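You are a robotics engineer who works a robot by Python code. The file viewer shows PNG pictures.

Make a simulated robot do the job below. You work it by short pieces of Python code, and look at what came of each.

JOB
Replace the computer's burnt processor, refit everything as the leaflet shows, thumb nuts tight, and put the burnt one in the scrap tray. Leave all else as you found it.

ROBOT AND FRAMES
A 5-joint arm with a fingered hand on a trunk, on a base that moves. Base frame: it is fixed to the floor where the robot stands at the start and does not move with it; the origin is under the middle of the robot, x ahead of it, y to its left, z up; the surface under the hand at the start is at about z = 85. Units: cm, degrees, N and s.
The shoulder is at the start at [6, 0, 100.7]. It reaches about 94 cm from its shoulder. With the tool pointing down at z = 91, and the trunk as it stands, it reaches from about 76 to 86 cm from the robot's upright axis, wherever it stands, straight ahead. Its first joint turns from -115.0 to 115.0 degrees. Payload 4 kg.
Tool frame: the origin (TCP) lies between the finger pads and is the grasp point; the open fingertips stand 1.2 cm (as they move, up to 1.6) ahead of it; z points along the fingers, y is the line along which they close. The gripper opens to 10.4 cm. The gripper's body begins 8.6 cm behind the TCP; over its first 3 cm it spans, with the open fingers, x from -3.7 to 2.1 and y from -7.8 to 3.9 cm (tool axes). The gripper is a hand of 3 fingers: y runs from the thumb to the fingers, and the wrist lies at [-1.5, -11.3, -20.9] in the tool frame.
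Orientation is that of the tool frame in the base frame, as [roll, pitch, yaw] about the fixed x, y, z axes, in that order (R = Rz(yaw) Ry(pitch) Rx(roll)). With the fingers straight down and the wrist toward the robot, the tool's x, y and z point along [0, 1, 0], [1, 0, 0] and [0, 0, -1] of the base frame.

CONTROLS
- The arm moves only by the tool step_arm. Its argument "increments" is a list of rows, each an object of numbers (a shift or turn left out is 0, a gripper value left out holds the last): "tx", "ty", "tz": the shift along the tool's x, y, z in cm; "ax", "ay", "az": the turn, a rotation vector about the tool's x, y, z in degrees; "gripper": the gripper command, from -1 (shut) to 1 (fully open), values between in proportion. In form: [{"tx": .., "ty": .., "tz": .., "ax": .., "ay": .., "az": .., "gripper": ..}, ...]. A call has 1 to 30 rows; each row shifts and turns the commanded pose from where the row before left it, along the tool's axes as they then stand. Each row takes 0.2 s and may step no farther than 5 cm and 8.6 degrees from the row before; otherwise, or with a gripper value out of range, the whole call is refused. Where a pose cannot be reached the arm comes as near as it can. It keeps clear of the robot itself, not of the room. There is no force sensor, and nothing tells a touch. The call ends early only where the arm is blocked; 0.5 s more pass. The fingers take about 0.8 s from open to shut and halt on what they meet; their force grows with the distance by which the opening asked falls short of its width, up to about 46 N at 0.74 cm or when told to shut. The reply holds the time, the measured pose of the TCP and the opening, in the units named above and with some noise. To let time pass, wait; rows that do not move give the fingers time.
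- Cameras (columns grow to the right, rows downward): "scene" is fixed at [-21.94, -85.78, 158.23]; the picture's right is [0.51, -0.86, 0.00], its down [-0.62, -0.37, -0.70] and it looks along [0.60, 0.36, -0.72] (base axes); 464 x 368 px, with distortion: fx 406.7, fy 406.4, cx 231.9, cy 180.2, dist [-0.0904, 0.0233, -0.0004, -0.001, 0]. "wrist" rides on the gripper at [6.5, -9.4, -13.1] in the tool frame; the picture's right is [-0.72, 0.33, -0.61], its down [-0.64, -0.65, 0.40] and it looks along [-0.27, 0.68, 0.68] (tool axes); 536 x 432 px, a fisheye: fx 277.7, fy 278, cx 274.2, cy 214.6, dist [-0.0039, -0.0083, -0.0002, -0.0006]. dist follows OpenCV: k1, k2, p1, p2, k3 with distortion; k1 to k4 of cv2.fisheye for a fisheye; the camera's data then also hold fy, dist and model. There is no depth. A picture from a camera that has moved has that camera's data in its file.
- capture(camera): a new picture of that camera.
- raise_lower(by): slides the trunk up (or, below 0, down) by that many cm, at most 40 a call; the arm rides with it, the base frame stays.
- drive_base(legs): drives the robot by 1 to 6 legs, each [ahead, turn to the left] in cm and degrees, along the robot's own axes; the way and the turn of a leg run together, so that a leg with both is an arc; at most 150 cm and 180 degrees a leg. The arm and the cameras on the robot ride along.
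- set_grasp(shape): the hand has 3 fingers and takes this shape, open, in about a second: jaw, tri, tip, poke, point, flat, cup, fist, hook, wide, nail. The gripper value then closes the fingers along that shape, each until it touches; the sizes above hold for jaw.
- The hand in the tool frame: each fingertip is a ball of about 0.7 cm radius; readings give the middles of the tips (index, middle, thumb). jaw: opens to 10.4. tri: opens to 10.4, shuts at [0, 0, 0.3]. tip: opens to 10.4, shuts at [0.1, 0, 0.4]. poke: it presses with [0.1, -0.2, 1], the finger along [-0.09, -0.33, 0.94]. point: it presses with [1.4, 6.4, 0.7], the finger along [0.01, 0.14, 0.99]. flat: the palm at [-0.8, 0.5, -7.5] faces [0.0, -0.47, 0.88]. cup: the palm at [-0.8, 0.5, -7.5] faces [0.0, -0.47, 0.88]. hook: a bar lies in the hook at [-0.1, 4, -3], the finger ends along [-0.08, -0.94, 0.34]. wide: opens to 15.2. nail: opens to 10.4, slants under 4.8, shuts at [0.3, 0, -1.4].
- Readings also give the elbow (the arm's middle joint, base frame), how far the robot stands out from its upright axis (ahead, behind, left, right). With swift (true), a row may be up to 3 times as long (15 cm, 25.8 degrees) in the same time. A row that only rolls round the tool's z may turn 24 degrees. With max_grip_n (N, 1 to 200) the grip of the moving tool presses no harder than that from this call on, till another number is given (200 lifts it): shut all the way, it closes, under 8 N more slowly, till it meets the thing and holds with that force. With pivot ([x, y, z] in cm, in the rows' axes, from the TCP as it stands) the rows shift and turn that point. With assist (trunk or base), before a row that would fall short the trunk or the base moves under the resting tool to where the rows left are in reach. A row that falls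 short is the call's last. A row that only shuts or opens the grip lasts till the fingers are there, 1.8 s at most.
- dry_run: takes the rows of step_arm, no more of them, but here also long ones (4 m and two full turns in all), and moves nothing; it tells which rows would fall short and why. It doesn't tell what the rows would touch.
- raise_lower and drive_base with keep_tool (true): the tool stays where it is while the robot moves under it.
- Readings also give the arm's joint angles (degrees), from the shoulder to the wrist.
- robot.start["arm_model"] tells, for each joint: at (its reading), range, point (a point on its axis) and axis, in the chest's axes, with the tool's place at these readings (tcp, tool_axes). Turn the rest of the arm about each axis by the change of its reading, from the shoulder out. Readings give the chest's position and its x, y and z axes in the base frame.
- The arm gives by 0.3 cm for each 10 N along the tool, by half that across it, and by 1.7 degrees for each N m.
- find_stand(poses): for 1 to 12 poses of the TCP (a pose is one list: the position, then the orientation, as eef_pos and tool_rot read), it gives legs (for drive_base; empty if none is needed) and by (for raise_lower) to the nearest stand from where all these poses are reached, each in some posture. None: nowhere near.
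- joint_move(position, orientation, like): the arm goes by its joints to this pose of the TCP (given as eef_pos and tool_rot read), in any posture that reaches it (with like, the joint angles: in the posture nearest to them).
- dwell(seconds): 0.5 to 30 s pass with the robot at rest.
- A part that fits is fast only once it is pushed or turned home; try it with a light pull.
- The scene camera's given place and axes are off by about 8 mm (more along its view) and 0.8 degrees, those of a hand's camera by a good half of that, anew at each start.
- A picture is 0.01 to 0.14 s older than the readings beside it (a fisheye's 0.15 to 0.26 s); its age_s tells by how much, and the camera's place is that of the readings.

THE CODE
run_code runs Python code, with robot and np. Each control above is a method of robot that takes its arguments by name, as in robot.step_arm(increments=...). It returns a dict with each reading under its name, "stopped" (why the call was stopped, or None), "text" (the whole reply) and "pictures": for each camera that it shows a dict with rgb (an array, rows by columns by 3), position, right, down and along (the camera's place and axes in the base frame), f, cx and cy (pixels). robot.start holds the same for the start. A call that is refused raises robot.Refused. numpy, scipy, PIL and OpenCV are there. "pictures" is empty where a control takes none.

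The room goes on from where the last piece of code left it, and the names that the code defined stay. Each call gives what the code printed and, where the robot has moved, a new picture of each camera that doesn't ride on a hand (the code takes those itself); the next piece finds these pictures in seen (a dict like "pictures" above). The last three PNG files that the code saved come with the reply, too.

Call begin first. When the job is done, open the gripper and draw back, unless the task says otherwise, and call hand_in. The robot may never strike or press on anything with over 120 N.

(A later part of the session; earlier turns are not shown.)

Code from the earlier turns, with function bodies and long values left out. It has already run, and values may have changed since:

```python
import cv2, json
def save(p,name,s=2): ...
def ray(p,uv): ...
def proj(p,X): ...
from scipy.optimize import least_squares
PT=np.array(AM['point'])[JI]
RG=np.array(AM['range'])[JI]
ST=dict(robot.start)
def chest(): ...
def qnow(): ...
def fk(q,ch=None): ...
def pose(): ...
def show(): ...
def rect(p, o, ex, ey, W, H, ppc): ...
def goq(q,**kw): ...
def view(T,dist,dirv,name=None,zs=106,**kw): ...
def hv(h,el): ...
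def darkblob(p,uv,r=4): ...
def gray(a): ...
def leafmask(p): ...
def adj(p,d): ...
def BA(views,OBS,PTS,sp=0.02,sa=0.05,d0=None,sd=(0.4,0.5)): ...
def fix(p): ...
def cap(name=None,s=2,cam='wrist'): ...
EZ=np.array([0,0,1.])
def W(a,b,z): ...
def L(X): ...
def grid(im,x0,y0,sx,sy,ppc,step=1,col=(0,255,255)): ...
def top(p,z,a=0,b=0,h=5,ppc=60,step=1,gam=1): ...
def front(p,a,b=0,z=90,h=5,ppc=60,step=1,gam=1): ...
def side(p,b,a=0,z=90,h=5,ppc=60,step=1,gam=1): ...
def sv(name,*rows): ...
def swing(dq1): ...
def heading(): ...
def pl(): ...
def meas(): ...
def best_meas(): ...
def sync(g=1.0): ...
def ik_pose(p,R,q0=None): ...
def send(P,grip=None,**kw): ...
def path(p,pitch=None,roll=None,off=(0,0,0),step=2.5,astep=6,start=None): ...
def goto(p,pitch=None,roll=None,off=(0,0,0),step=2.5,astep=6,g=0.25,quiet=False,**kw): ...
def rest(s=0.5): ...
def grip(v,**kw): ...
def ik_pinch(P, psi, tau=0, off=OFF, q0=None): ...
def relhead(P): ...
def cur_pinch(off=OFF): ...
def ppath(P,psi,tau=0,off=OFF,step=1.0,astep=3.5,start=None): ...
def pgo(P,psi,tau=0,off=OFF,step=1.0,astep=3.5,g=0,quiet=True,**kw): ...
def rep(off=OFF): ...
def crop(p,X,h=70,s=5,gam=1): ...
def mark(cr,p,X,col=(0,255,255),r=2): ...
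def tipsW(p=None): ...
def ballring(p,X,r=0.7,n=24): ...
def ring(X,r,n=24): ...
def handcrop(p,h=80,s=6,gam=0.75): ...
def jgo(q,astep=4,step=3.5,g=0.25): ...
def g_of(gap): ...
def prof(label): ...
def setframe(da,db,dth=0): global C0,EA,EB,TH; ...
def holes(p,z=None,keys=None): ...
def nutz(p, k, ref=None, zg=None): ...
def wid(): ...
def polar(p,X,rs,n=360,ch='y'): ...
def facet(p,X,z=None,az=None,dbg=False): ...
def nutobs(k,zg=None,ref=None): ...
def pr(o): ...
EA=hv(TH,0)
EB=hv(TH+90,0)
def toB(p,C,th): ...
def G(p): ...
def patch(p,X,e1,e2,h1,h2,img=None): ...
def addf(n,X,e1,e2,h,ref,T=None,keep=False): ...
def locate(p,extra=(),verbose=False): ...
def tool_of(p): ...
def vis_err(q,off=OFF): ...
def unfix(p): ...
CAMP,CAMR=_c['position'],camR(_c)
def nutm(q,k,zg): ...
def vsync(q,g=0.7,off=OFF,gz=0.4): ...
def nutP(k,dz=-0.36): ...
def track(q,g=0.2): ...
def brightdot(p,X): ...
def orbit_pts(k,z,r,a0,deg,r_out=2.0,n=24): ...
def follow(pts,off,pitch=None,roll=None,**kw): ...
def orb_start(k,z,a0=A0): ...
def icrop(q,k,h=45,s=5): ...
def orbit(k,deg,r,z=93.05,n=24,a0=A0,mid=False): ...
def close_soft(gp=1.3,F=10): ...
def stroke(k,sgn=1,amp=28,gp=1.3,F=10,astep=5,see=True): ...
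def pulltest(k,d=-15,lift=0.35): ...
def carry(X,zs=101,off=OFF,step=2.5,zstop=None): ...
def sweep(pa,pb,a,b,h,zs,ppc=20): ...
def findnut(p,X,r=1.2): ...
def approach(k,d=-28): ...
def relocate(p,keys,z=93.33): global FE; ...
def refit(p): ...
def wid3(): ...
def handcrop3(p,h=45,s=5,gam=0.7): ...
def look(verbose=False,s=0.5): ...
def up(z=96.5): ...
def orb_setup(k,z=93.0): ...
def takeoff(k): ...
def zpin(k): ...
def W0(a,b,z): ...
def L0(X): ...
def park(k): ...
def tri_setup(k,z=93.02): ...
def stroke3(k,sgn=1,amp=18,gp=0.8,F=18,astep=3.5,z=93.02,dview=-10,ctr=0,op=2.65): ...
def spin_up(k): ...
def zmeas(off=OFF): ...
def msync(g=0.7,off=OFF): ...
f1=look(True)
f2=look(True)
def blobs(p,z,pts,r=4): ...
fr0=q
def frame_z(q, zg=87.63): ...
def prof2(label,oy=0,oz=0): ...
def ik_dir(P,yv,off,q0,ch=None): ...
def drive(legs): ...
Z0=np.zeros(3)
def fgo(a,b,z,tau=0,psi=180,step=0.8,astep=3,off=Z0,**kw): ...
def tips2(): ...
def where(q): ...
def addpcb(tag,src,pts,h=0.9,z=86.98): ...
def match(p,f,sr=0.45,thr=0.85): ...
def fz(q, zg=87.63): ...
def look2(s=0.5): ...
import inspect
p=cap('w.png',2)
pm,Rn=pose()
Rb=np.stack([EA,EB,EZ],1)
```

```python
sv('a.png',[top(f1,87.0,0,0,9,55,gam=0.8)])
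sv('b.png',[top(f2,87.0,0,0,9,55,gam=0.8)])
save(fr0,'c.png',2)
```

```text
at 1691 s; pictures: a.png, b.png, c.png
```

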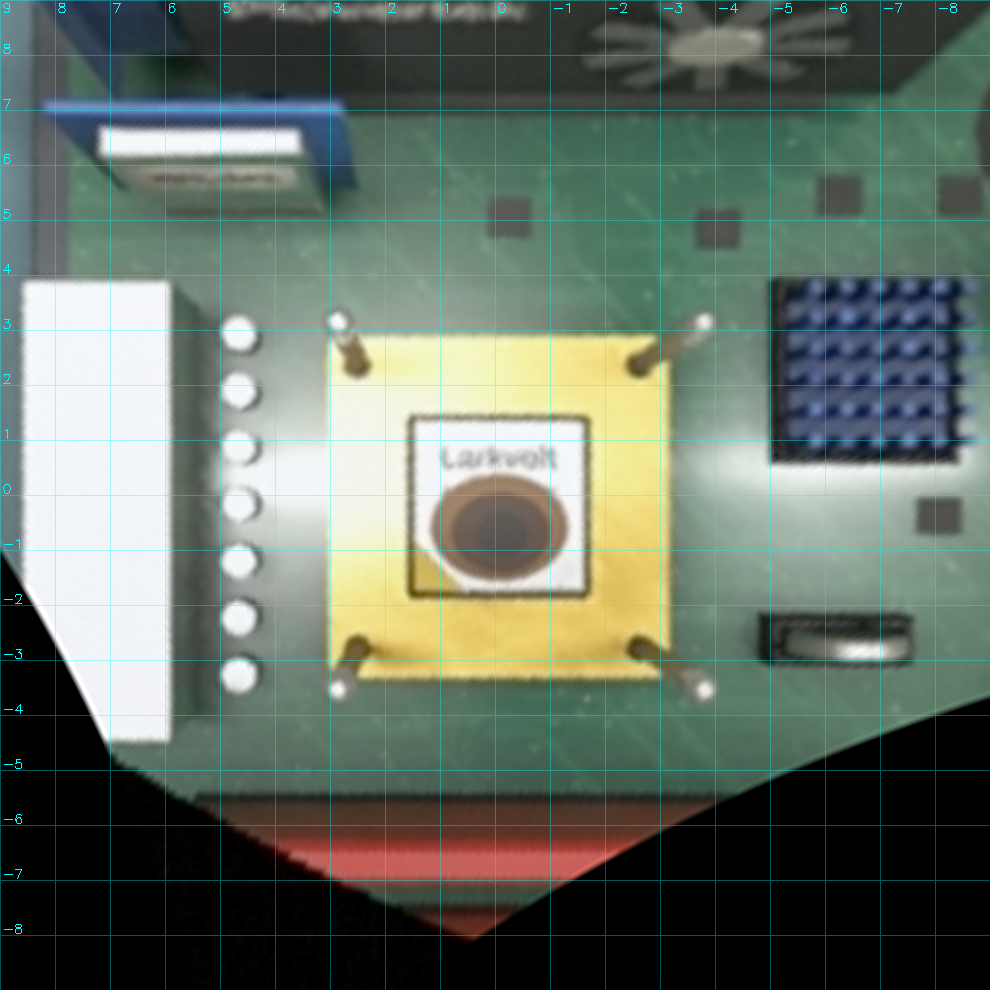

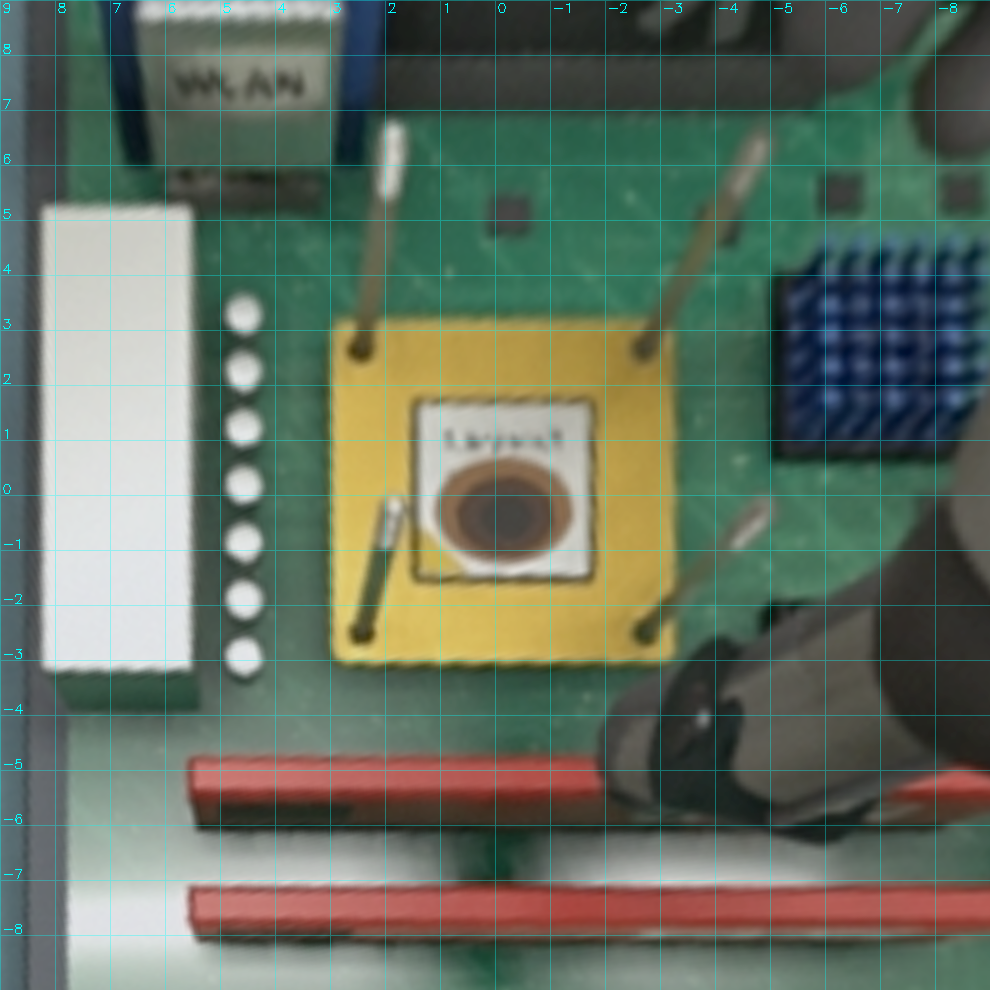

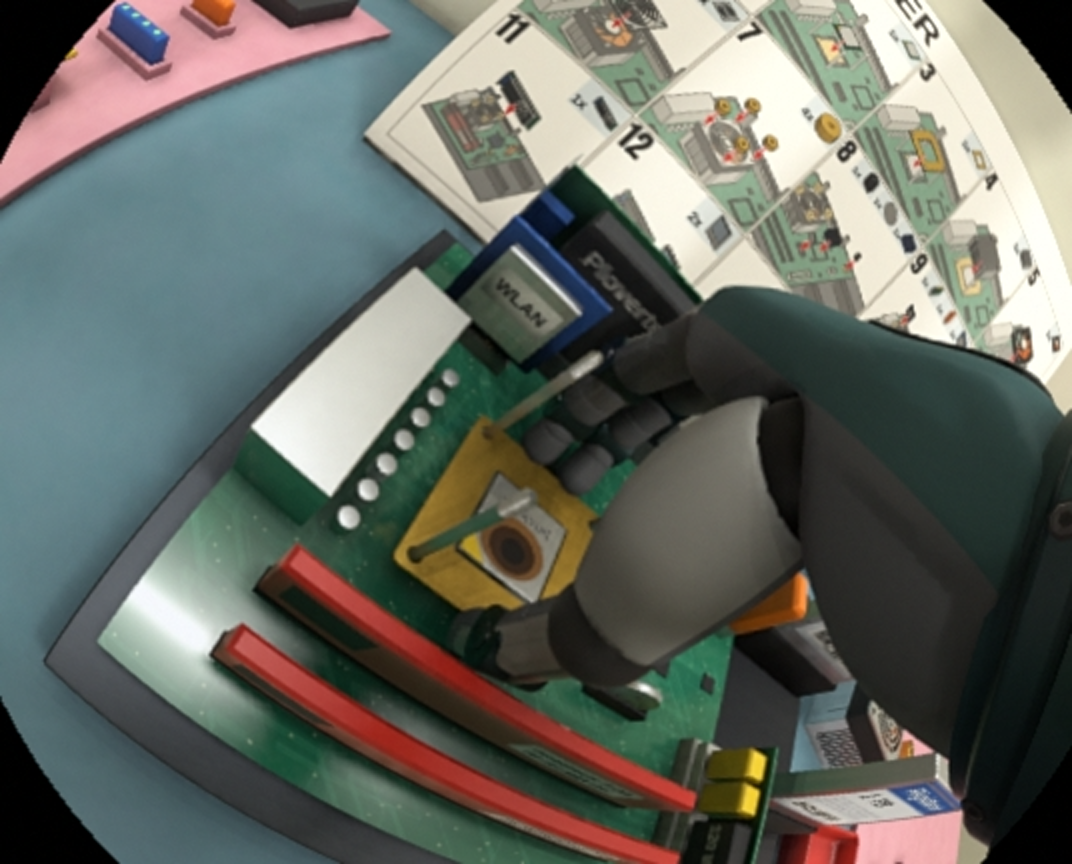

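```python
def tl(): 
    T=tipsW(); return np.round(L(T[0]),2),np.round(L(T[2]),2)
fgo(0.35,0.1,88.6,-1.0)
grip(g_of(5.6),max_grip_n=6)
rest(); print(ST['fingertips'],tl())
q=cap(); qq=locate(q); print(None if qq is None else (qq['corr'],qq['n']))
sv('c.png',[crop(q,W(0,0,87.6),90,5,0.8)[0]])
```

```text
[[0.14, 3.51, -0.83], [-0.92, -0.46, -4.66], [0.04, -3.56, -0.92]] (array([-3.21, -0.22, 89.46]), array([ 3.86, -0.11, 89.42]))
(array([ 0.06, -0.01, -0.05, -0.01,  0.01, -0.01]), 19)
at 1693 s; pictures: scene, c.png
```

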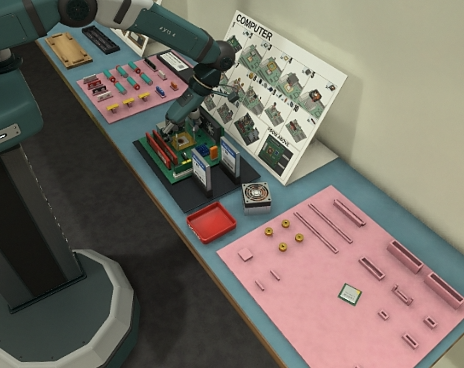

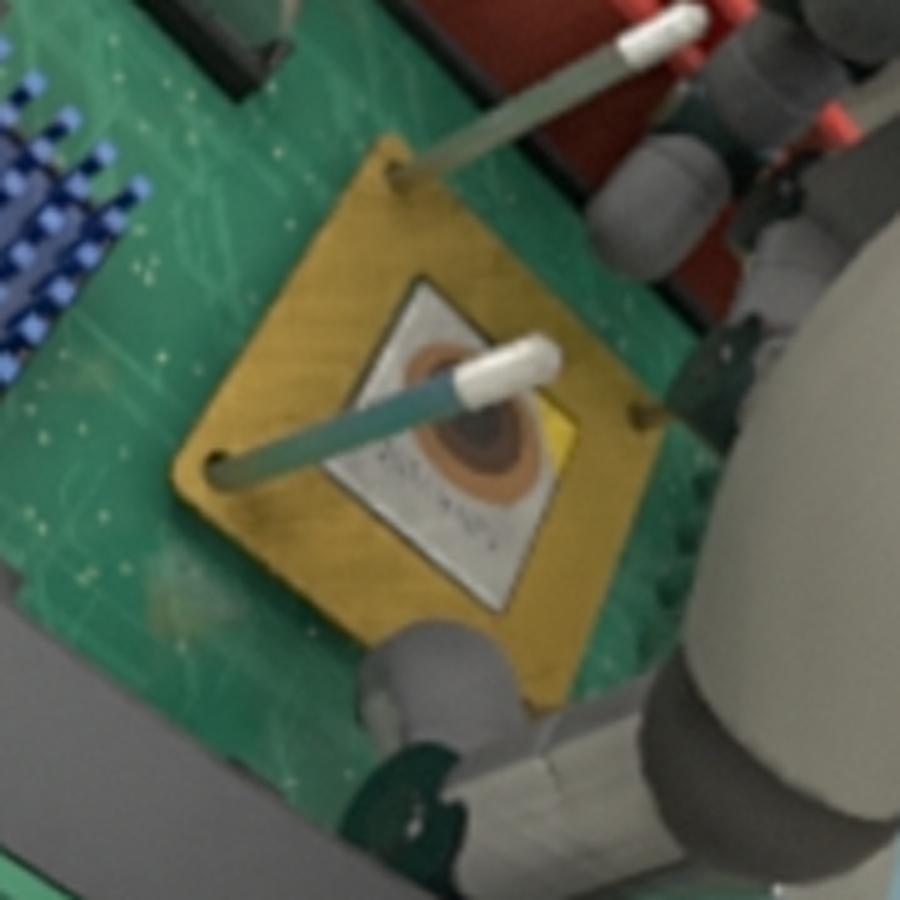

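```python
def lk(s=0.5):
    rest(s); p=cap(); q=locate(p)
    if q is None or q['n']<5: print('nofix'); return p
    if np.abs(q['corr'][:2]).max()>0.4: print('BIG corr',q['corr'])
    return q
def sideR(q,b=-3.0,z=88.3,h=4,hz=1.6,ppc=60):
    im=rect(q,W(h,b,z+hz),-EA,-EZ,2*h,2*hz,ppc); im=(255*(im/255.)**0.75).astype(np.uint8)
    return grid(im,h,z+hz,-1,-1,ppc,1)
grip(g_of(5.45),max_grip_n=6)
ims=[]
for z in (87.9,87.7,87.55,87.4):
    fgo(0.47,0.2,z,-1.0,step=0.35); q=lk(); e=vis_err(q,Z0)
    print(z,'err',e,tl(),ST['fingertips'][0],ST['fingertips'][2]); ims.append(sideR(q))
sv('c.png',ims[:2],ims[2:]); sv('d.png',[crop(q,W(0,0,87.6),100,4,0.8)[0]])
```

```text
87.9 err [-0.08  0.02  0.01] (array([-2.91,  0.08, 88.8 ]), array([ 3.98,  0.13, 88.78])) [0.08, 3.38, -0.92] [0.01, -3.51, -1.04]
87.7 err [-0.16  0.01  0.  ] (array([-3.02,  0.04, 88.6 ]), array([ 3.87,  0.1 , 88.57])) [0.08, 3.38, -0.92] [0.01, -3.51, -1.04]
87.55 err [-0.11 -0.02 -0.03] (array([-2.89, -0.01, 88.54]), array([ 4.02, -0.1 , 88.49])) [-0.01, 3.38, -0.93] [0.07, -3.53, -1.04]
87.4 err [-0.1  -0.    0.02] (array([-2.86,  0.1 , 88.39]), array([ 4.05,  0.02, 88.34])) [-0.01, 3.38, -0.93] [0.07, -3.53, -1.04]
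at 1698 s; pictures: scene, c.png, d.png
```

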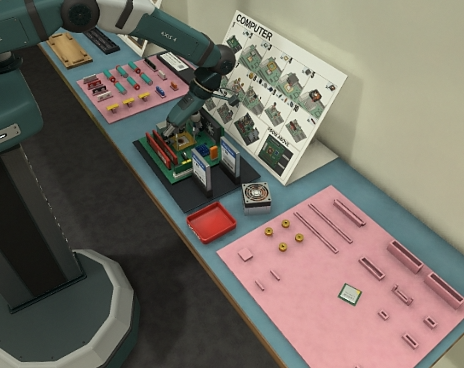

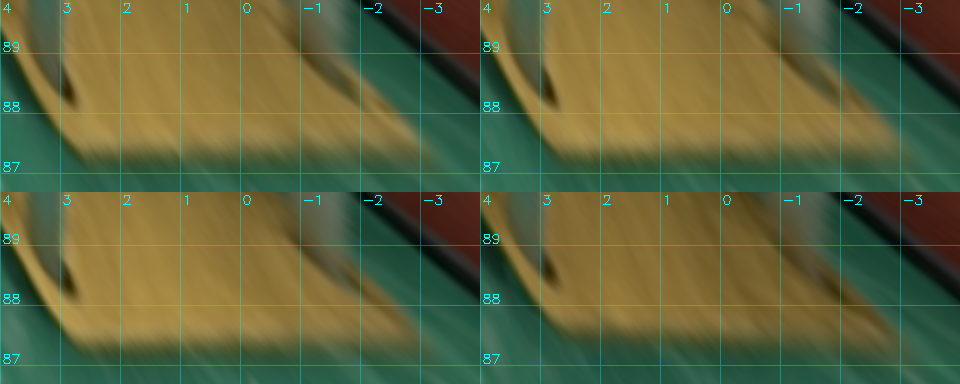

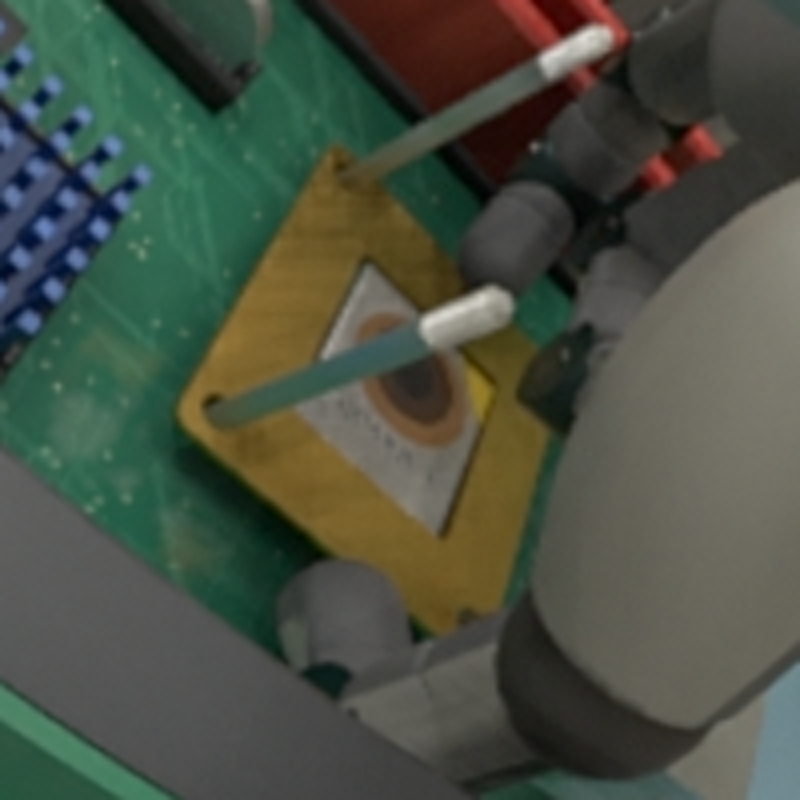

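```python
fgo(0.4,0.2,88.6,-1.0,step=0.4)
def toolside(p,x=0.0,ppc=45):
    a,R=tool_of(p); im=rect(p,a+R@np.array([x,-8,-11.0]),R[:,1],R[:,2],16,12,ppc); im=(255*(im/255.)**0.7).astype(np.uint8)
    return grid(im,-8,-11,1,1,ppc,1)
q1=lk(); print(ST['fingertips'])
grip(g_of(1.6),max_grip_n=6); q2=lk(1.0); print(ST['fingertips'],ST['finger_gap'])
sv('a.png',[toolside(q1),toolside(q2)]); save(q2,'b.png',2)
```

```text
[[0.01, 3.58, -0.92], [-0.92, -0.46, -4.66], [0.1, -3.47, -0.96]]
[[0.37, 1.52, -1.35], [-0.88, -0.38, -4.77], [0.16, -1.59, -1.49]] 1.62
at 1703 s; pictures: scene, a.png, b.png
```

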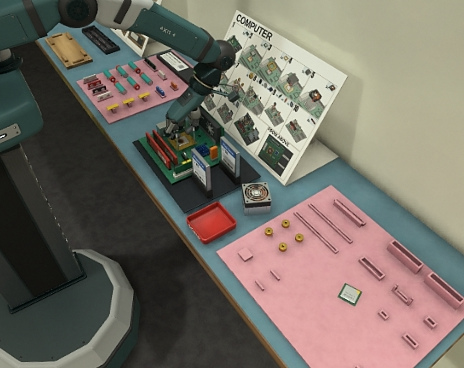

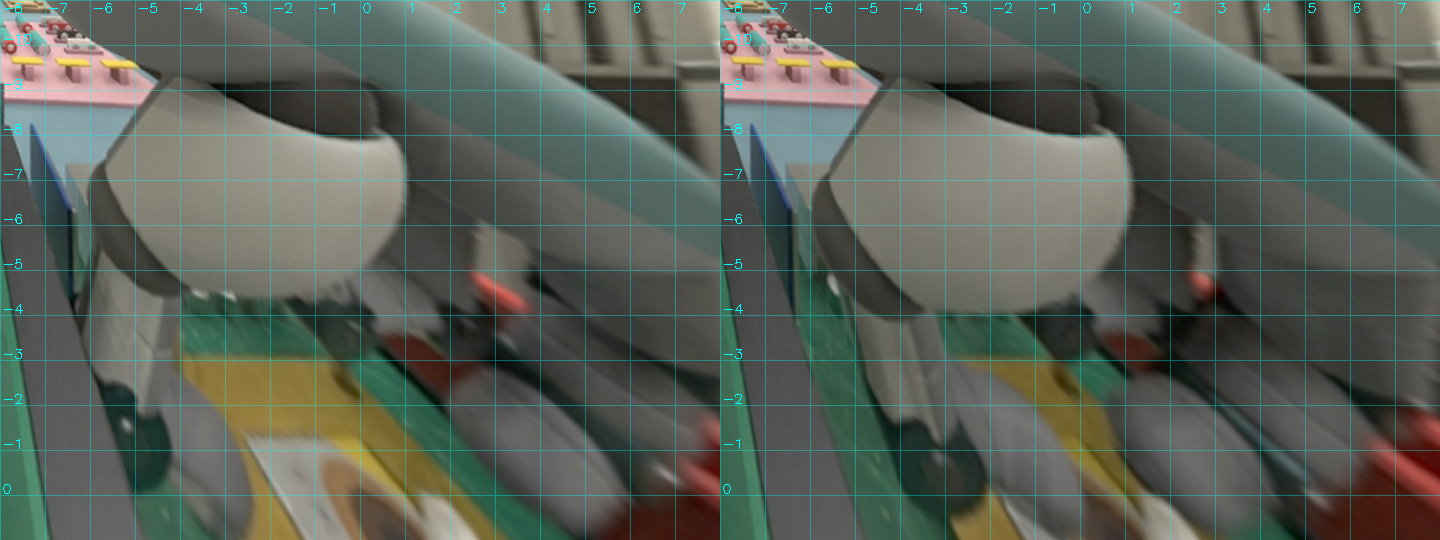

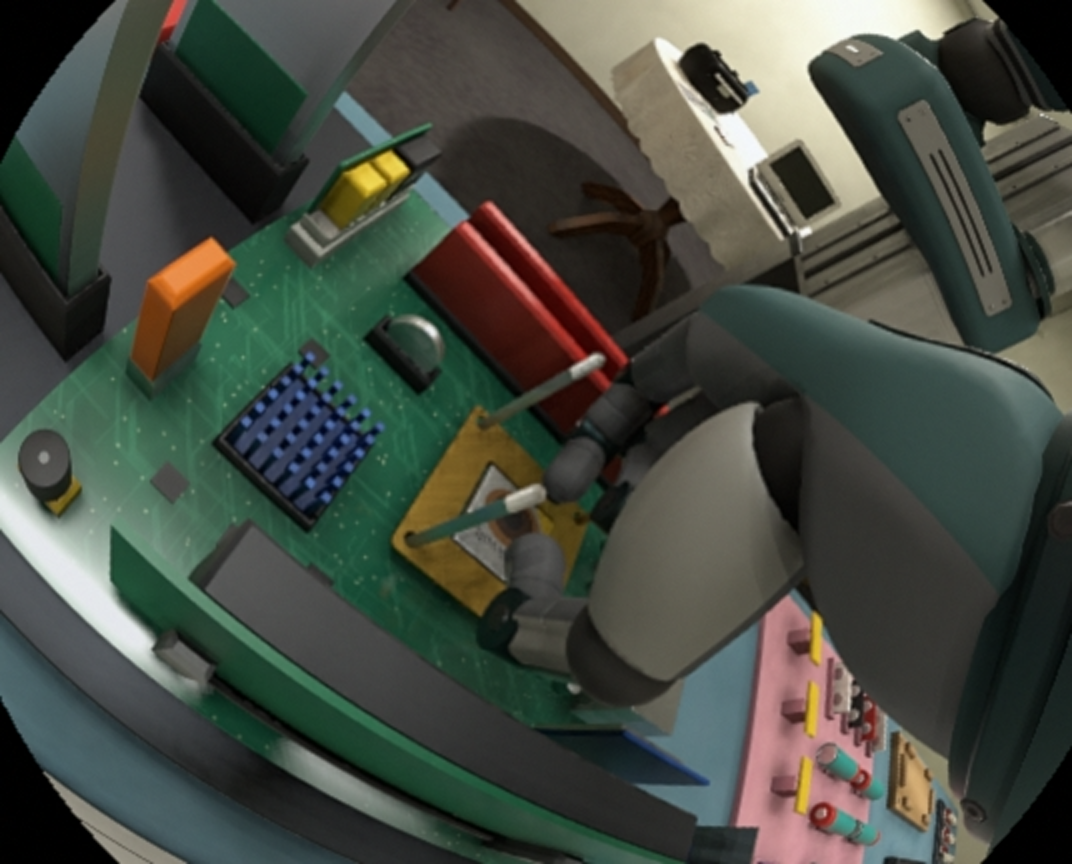

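```python
def toolpt(p,X):
    a,R=tool_of(p); return a+np.array(X,float)@R.T
def gridtool(p,x,cen,h=60,s=7,ys=range(-7,8),zs=range(-9,2)):
    cr=crop(p,toolpt(p,cen),h,s,0.6); im=cr[0].copy(); u0,v0,s=cr[1]
    def px(X): return ((proj(p,toolpt(p,X))-[u0,v0]+0.5)*s).astype(np.int32)
    for y in ys:
        P=px([[x,y,z] for z in np.linspace(min(zs),max(zs),20)]); cv2.polylines(im,[P],False,(0,255,255),1); 
        cv2.putText(im,'y%d'%y,tuple(map(int,px([[x,y,0]])[0])),0,0.45,(255,255,0),1)
    for z in zs:
        P=px([[x,y,z] for y in np.linspace(min(ys),max(ys),20)]); cv2.polylines(im,[P],False,(255,0,255),1)
        cv2.putText(im,'z%d'%z,tuple(map(int,px([[x,6,z]])[0])),0,0.45,(255,255,255),1)
    return im
sv('a.png',[gridtool(q2,0.45,[0.4,3,-3.5],ys=range(0,8),zs=range(-8,1)),crop(q2,toolpt(q2,[0.4,3,-3.5]),60,7,0.6)[0]])
sv('b.png',[gridtool(q1,0.3,[0.4,3,-3.5],ys=range(0,8),zs=range(-8,1)),crop(q1,toolpt(q1,[0.4,3,-3.5]),60,7,0.6)[0]])
```

```text
at 1703 s; pictures: a.png, b.png
```

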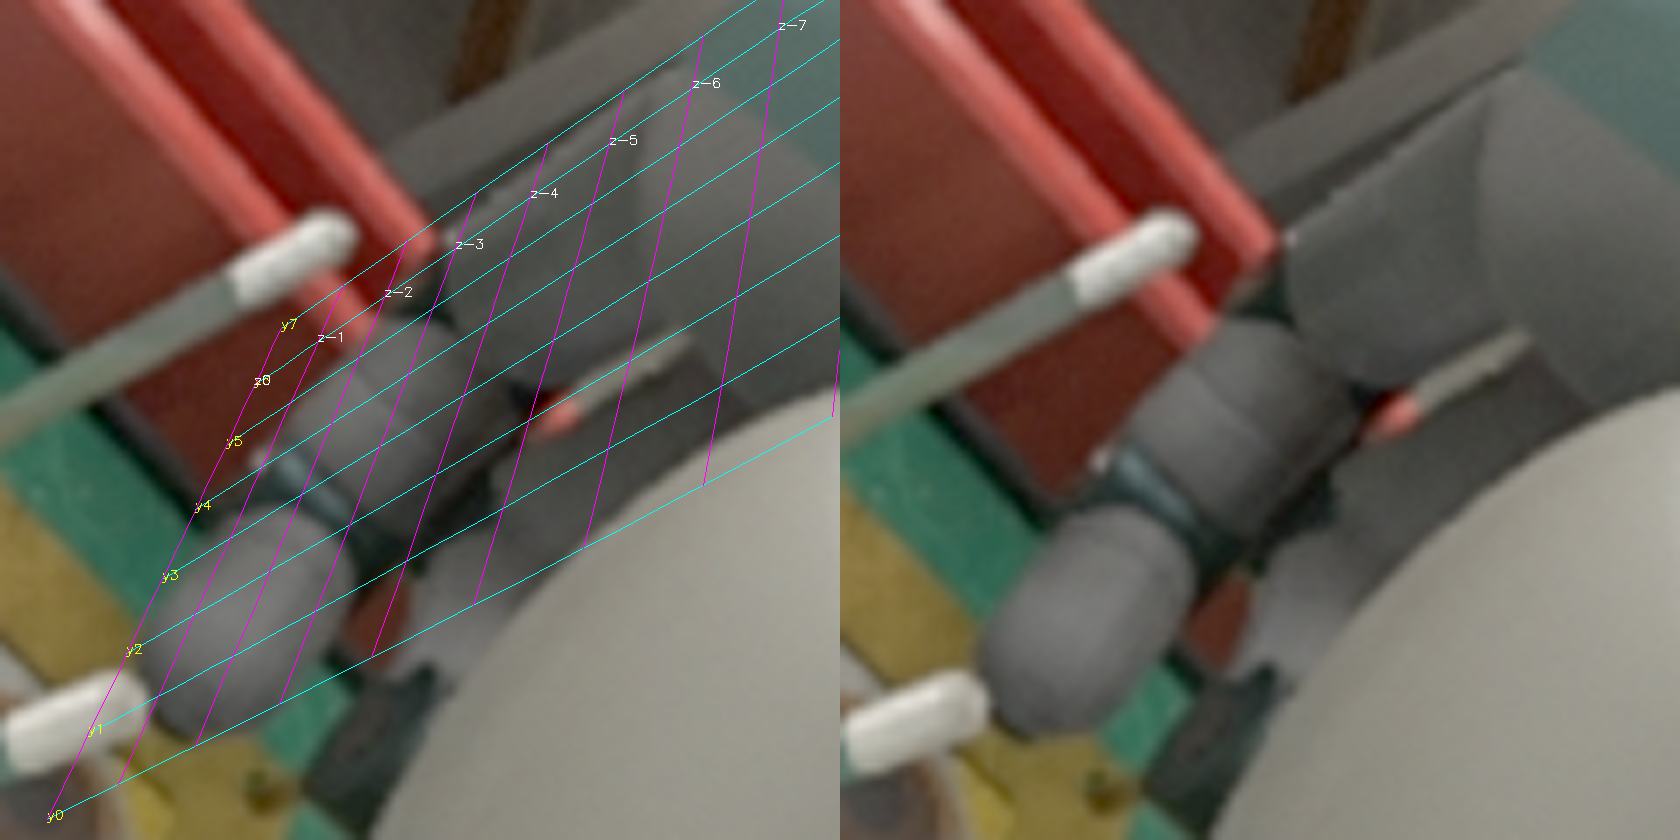

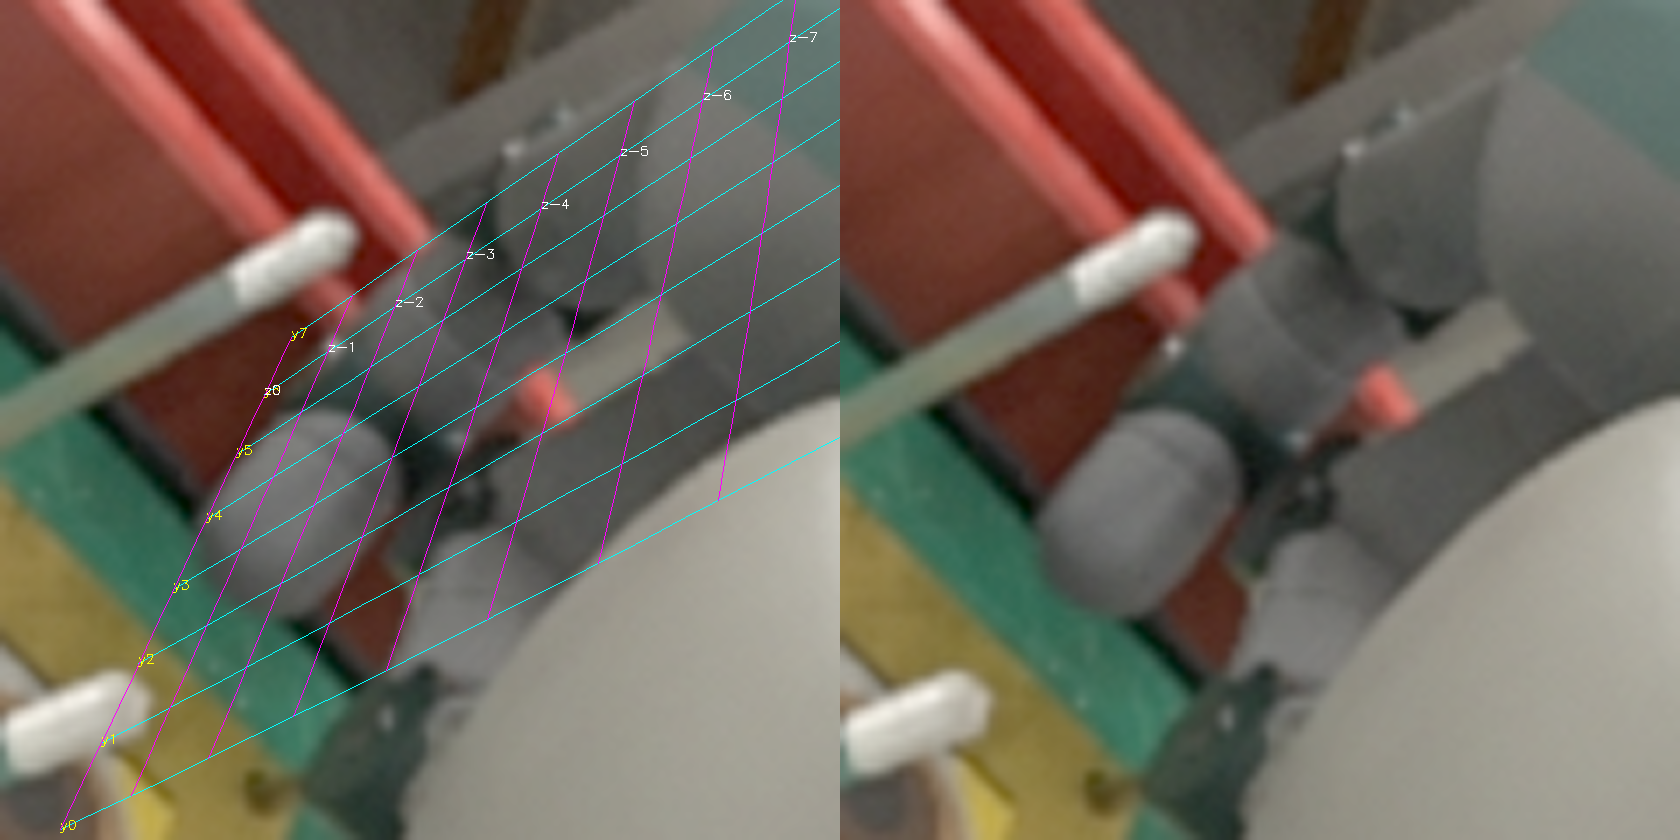

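```python
print(RG); print({k:ST[k] for k in ST if k not in('text','pictures')})
fgo(0,0,94,-1.0,step=1.5); fgo(-2,0,103,0,step=2.0); rep(Z0)
```

```text
[[-112.  112.]
 [ -18.  155.]
 [   2.  147.]
 [-115.  115.]
 [-172.  172.]]
{'stopped': None, 'time': 1702.5, 'eef_pos': [44.32, -32.12, 88.47], 'tool_rot': [178.9, 6.2, -116.1], 'finger_gap': 1.62, 'shape': 'nail', 'fingertips': [[0.37, 1.52, -1.35], [-0.88, -0.38, -4.77], [0.16, -1.59, -1.49]], 'joint angles': [-82.0, 74.0, 0.0, 53.9, 0.0, 90.7, 170.1], 'elbow': [29.65, -20.93, 128.09], 'trunk travel left (down, up)': [-73.7, 25.3], 'robot x, y, heading': [4.3, 3.1, -115.8], 'stands out': [28.6, 28.6, 69.2, 32.6], 'chest position': [4.17, 3.35, 122.48], 'chest axes': [[-0.4385, -0.8987, 0.0], [0.8987, -0.4385, -0.0003], [0.0003, -0.0001, 1.0]]}
at [ -2.    -0.05 103.01] err [-0.   -0.05  0.01] rerr [-0.18  0.09  0.18] gap 1.62 tips [ 0.37  1.52 -1.35] [ 0.16 -1.59 -1.49]
at 1705 s; pictures: scene
```

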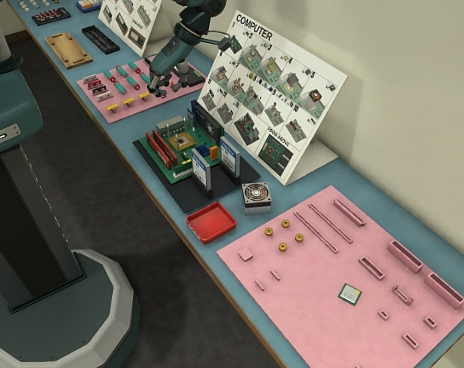

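```python
sc_=cap(None,cam='scene'); cp=np.array(sc_['position']); ax=np.array(sc_['along'])
c,C=chest(); print('shoulder',L(c+C@PT[1]))
sols=[]
rng=np.random.default_rng(0)
for sg in(1,-1):
  for it in range(25):
    Pt=cp+26*ax
    def f(q):
        a,R=fk(q); return np.r_[a+R@[0,0,-3.5]-Pt,10*(R[:,0]-sg*ax)]
    s=least_squares(f,rng.uniform(RG[:,0],RG[:,1]),bounds=(RG[:,0],RG[:,1]))
    if s.cost<2 and not any(np.abs(s.x-t[1]).max()<2 for t in sols):
        sols.append((sg,s.x,s.cost)); a,R=fk(s.x); print(sg,s.x,round(s.cost,3),'z',Rb.T@R[:,2],'y',Rb.T@R[:,1],'cam',L(a+R@CAMP))
print(qnow())
```

```text
shoulder [-51.2    8.23 122.49]
1 [-20.24  35.    55.2   29.85 -55.84] 0.0 z [-0.29 -0.66 -0.69] y [ 0.88 -0.47  0.09] cam [-28.48 -48.19 141.01]
1 [-20.16  60.91   2.    68.59 -55.13] 1.575 z [-0.33 -0.52 -0.79] y [ 0.88 -0.48 -0.06] cam [-28.08 -49.29 144.11]
-1 [-19.73  30.34  68.21  21.8  123.9 ] 0.0 z [ 0.76 -0.64 -0.11] y [-0.52 -0.5  -0.69] cam [-30.07 -55.08 151.19]
[-81.4  53.1  69.5  95.1 169.5]
at 1705 s; pictures: none, as the robot has not moved
```

```python
goto(W(-12,0,125),190,140,step=3,astep=7)
qv=np.array([-19.73,30.34,68.21,21.8,123.9])
q0_=qnow()
for s in np.linspace(0,1,6): print(L(fk(q0_+(qv-q0_)*s)[0]))
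jgo(qv)
SV={}
for gp_ in (1.2,3.0,4.6,5.5,6.1):
    grip(g_of(gp_),max_grip_n=20); rest(0.6); pp=cap(None,cam='scene'); pp['ft']=np.array(ST['fingertips']); SV[('nail',gp_)]=pp; print(gp_,pp['ft'][[0,2]].ravel())
save(SV[('nail',1.2)],'a.png',3)
```

```text
at [-11.93  -0.02 124.85] err [ 0.07 -0.02 -0.15] rerr [-0.01 -0.05 -0.09] q [-76.5   3.3 104.6  82.  140. ] gap 1.62
[-11.9    0.02 125.  ]
[ -6.   -11.15 126.05]
[ -3.62 -24.58 128.14]
[ -5.57 -38.95 131.16]
[-12.07 -52.72 134.92]
[-22.8  -64.34 139.21]
1.2 [ 0.35  1.3  -1.42  0.29 -1.34 -1.55]
3.0 [ 0.2   2.2  -1.42  0.24 -2.41 -1.56]
4.6 [ 0.12  2.99 -1.45  0.07 -3.05 -1.45]
5.5 [ 0.01  3.43 -0.91 -0.04 -3.5  -1.  ]
6.1 [ 0.03  3.77 -0.37 -0.04 -3.84 -0.49]
at 1721 s; pictures: scene, a.png
```

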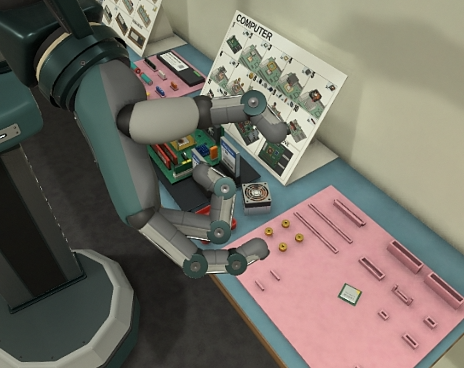

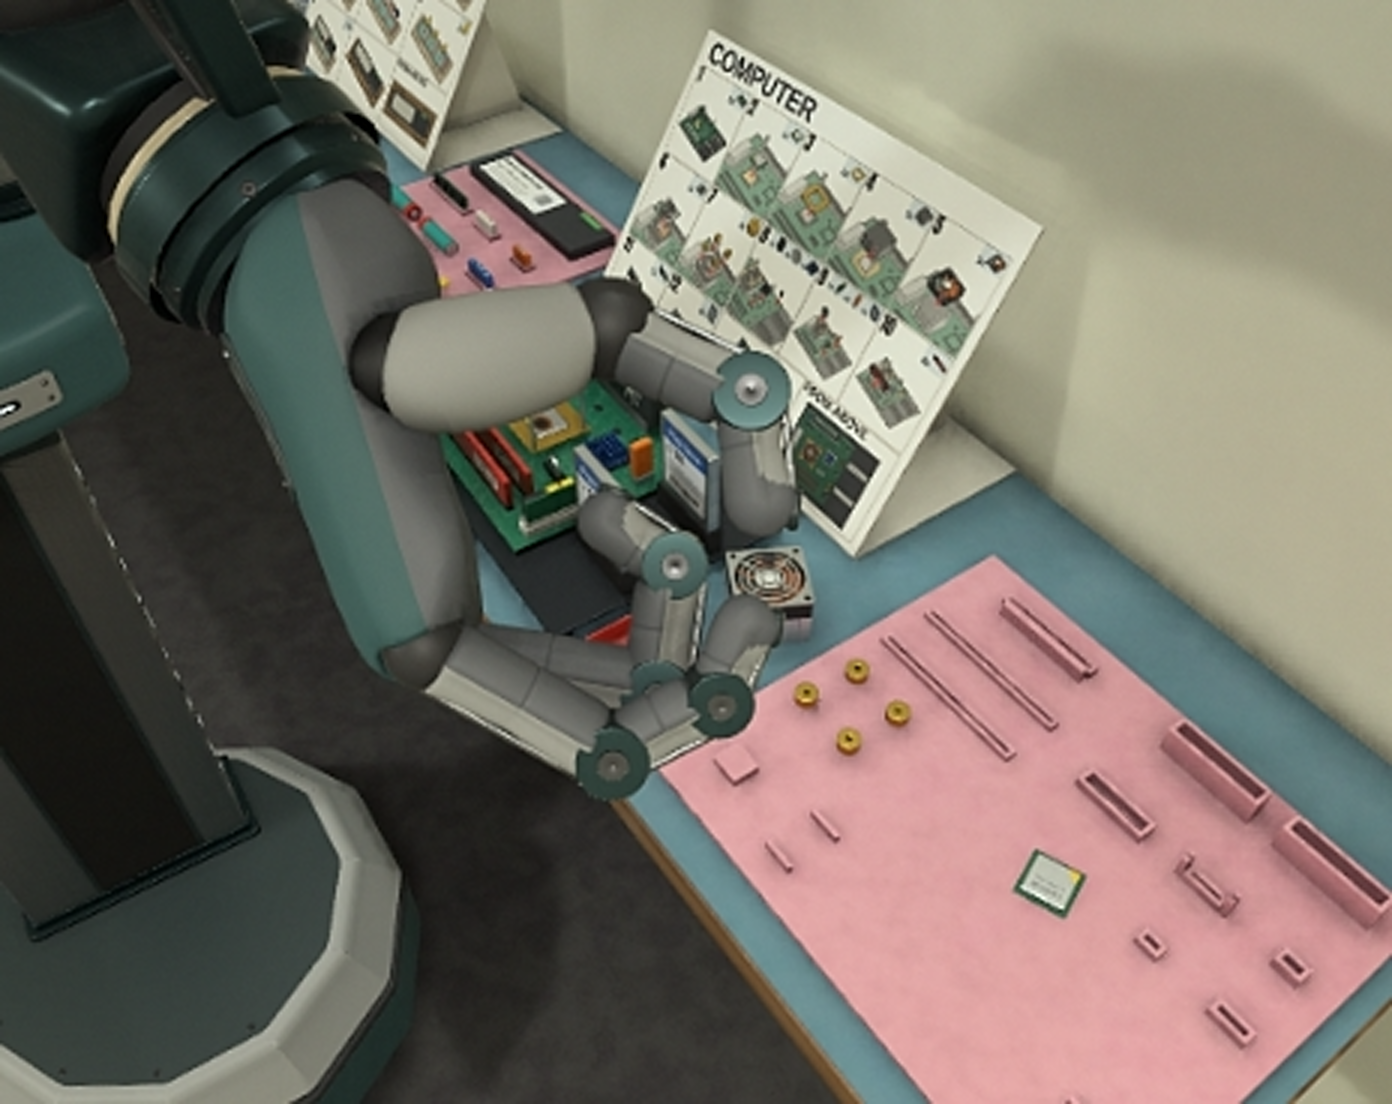

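```python
def viewpose(u,v,d,zc=-2.5):
    r_=ray(sc_,np.array([[u,v]],float)); r_=np.ravel(r_); r_=r_/np.linalg.norm(r_); Pt=cp+d*r_
    def f(q):
        a,R=fk(q); return np.r_[a+R@[0,0,zc]-Pt,10*(R[:,0]+r_)]
    s=least_squares(f,qv,bounds=(RG[:,0],RG[:,1])); return s.x,s.cost
qv2,cst=viewpose(300,190,19); print(qv2,cst,L(fk(qv2)[0]), np.linalg.norm(fk(qv2)[0]+fk(qv2)[1]@CAMP-cp))
```

```text
[-17.8   39.24  50.52  22.23 128.78] 5.1194839207772796e-09 [-23.97 -70.09 144.62] 18.95100212811402
at 1721 s; pictures: none, as the robot has not moved
```

```python
jgo(qv2)
def sideview(pp,x=0.25,ppc=50,dy=0,dz=0,y0=-7.5,y1=7.5,z0=-9,z1=1.5,st=1):
    a,R=pp['pose']; im=rect(pp,a+R@np.array([x,y0+dy,z0+dz]),R[:,1],R[:,2],y1-y0,z1-z0,ppc); im=(255*(im/255.)**0.8).astype(np.uint8)
    if st: im=grid(im,y0,z0,1,1,ppc,st)
    im=np.ascontiguousarray(im)
    for i in(0,2): cv2.circle(im,(int((pp['ft'][i,1]-y0)*ppc),int((pp['ft'][i,2]-z0)*ppc)),int(0.7*ppc),(255,0,0),1)
    return im
for gp_ in (6.1,5.5,4.6,3.0,1.2):
    grip(g_of(gp_),max_grip_n=20); rest(0.6); pp=cap(None,cam='scene'); pp['ft']=np.array(ST['fingertips']); SV[('nail',gp_)]=pp
sv('a.png',[sideview(SV[('nail',6.1)]),sideview(SV[('nail',5.5)])],[sideview(SV[('nail',3.0)]),sideview(SV[('nail',1.2)])])
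```

```text
at 1732 s; pictures: scene, a.png
```

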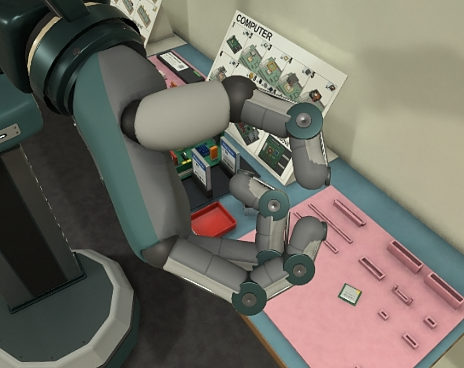

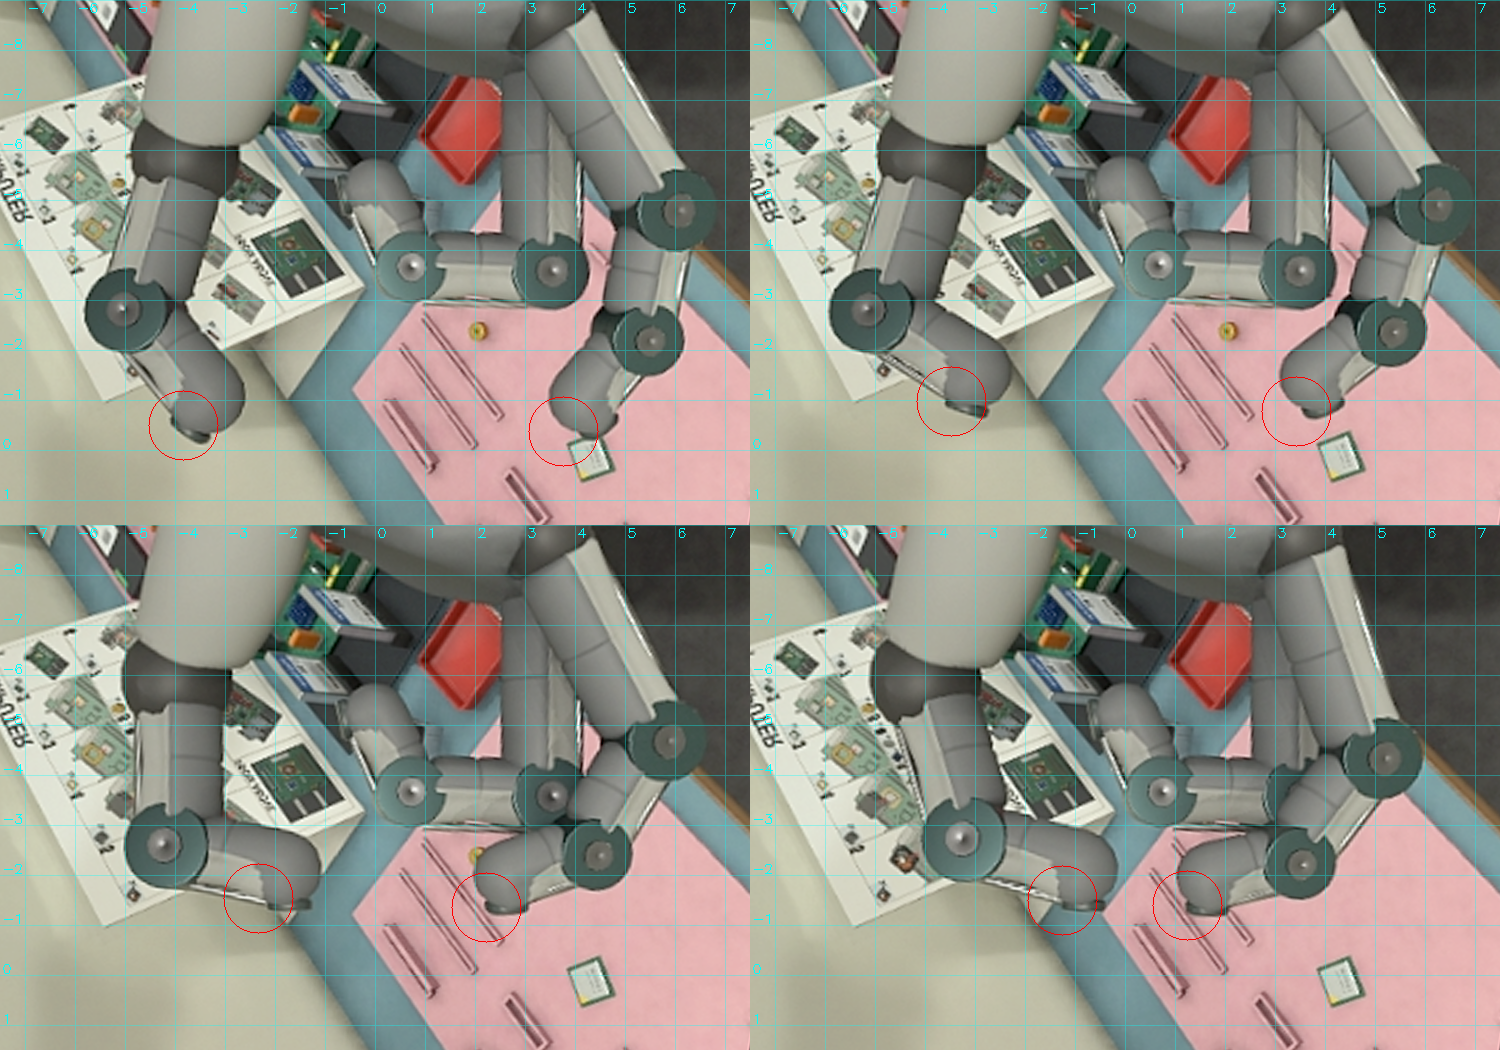

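```python
kw=dict(dy=0.48,dz=-0.64)
sv('a.png',[sideview(SV[('nail',5.5)],**kw),sideview(SV[('nail',4.6)],**kw)],[sideview(SV[('nail',3.0)],**kw),sideview(SV[('nail',1.2)],**kw)])
sv('b.png',[sideview(SV[('nail',1.2)],ppc=160,y0=-4.5,y1=4.5,z0=-2.5,z1=0.5,st=0,**kw)],[sideview(SV[('nail',5.5)],ppc=160,y0=-4.5,y1=4.5,z0=-2.5,z1=0.5,st=0,**kw)])
```

```text
at 1732 s; pictures: a.png, b.png
```

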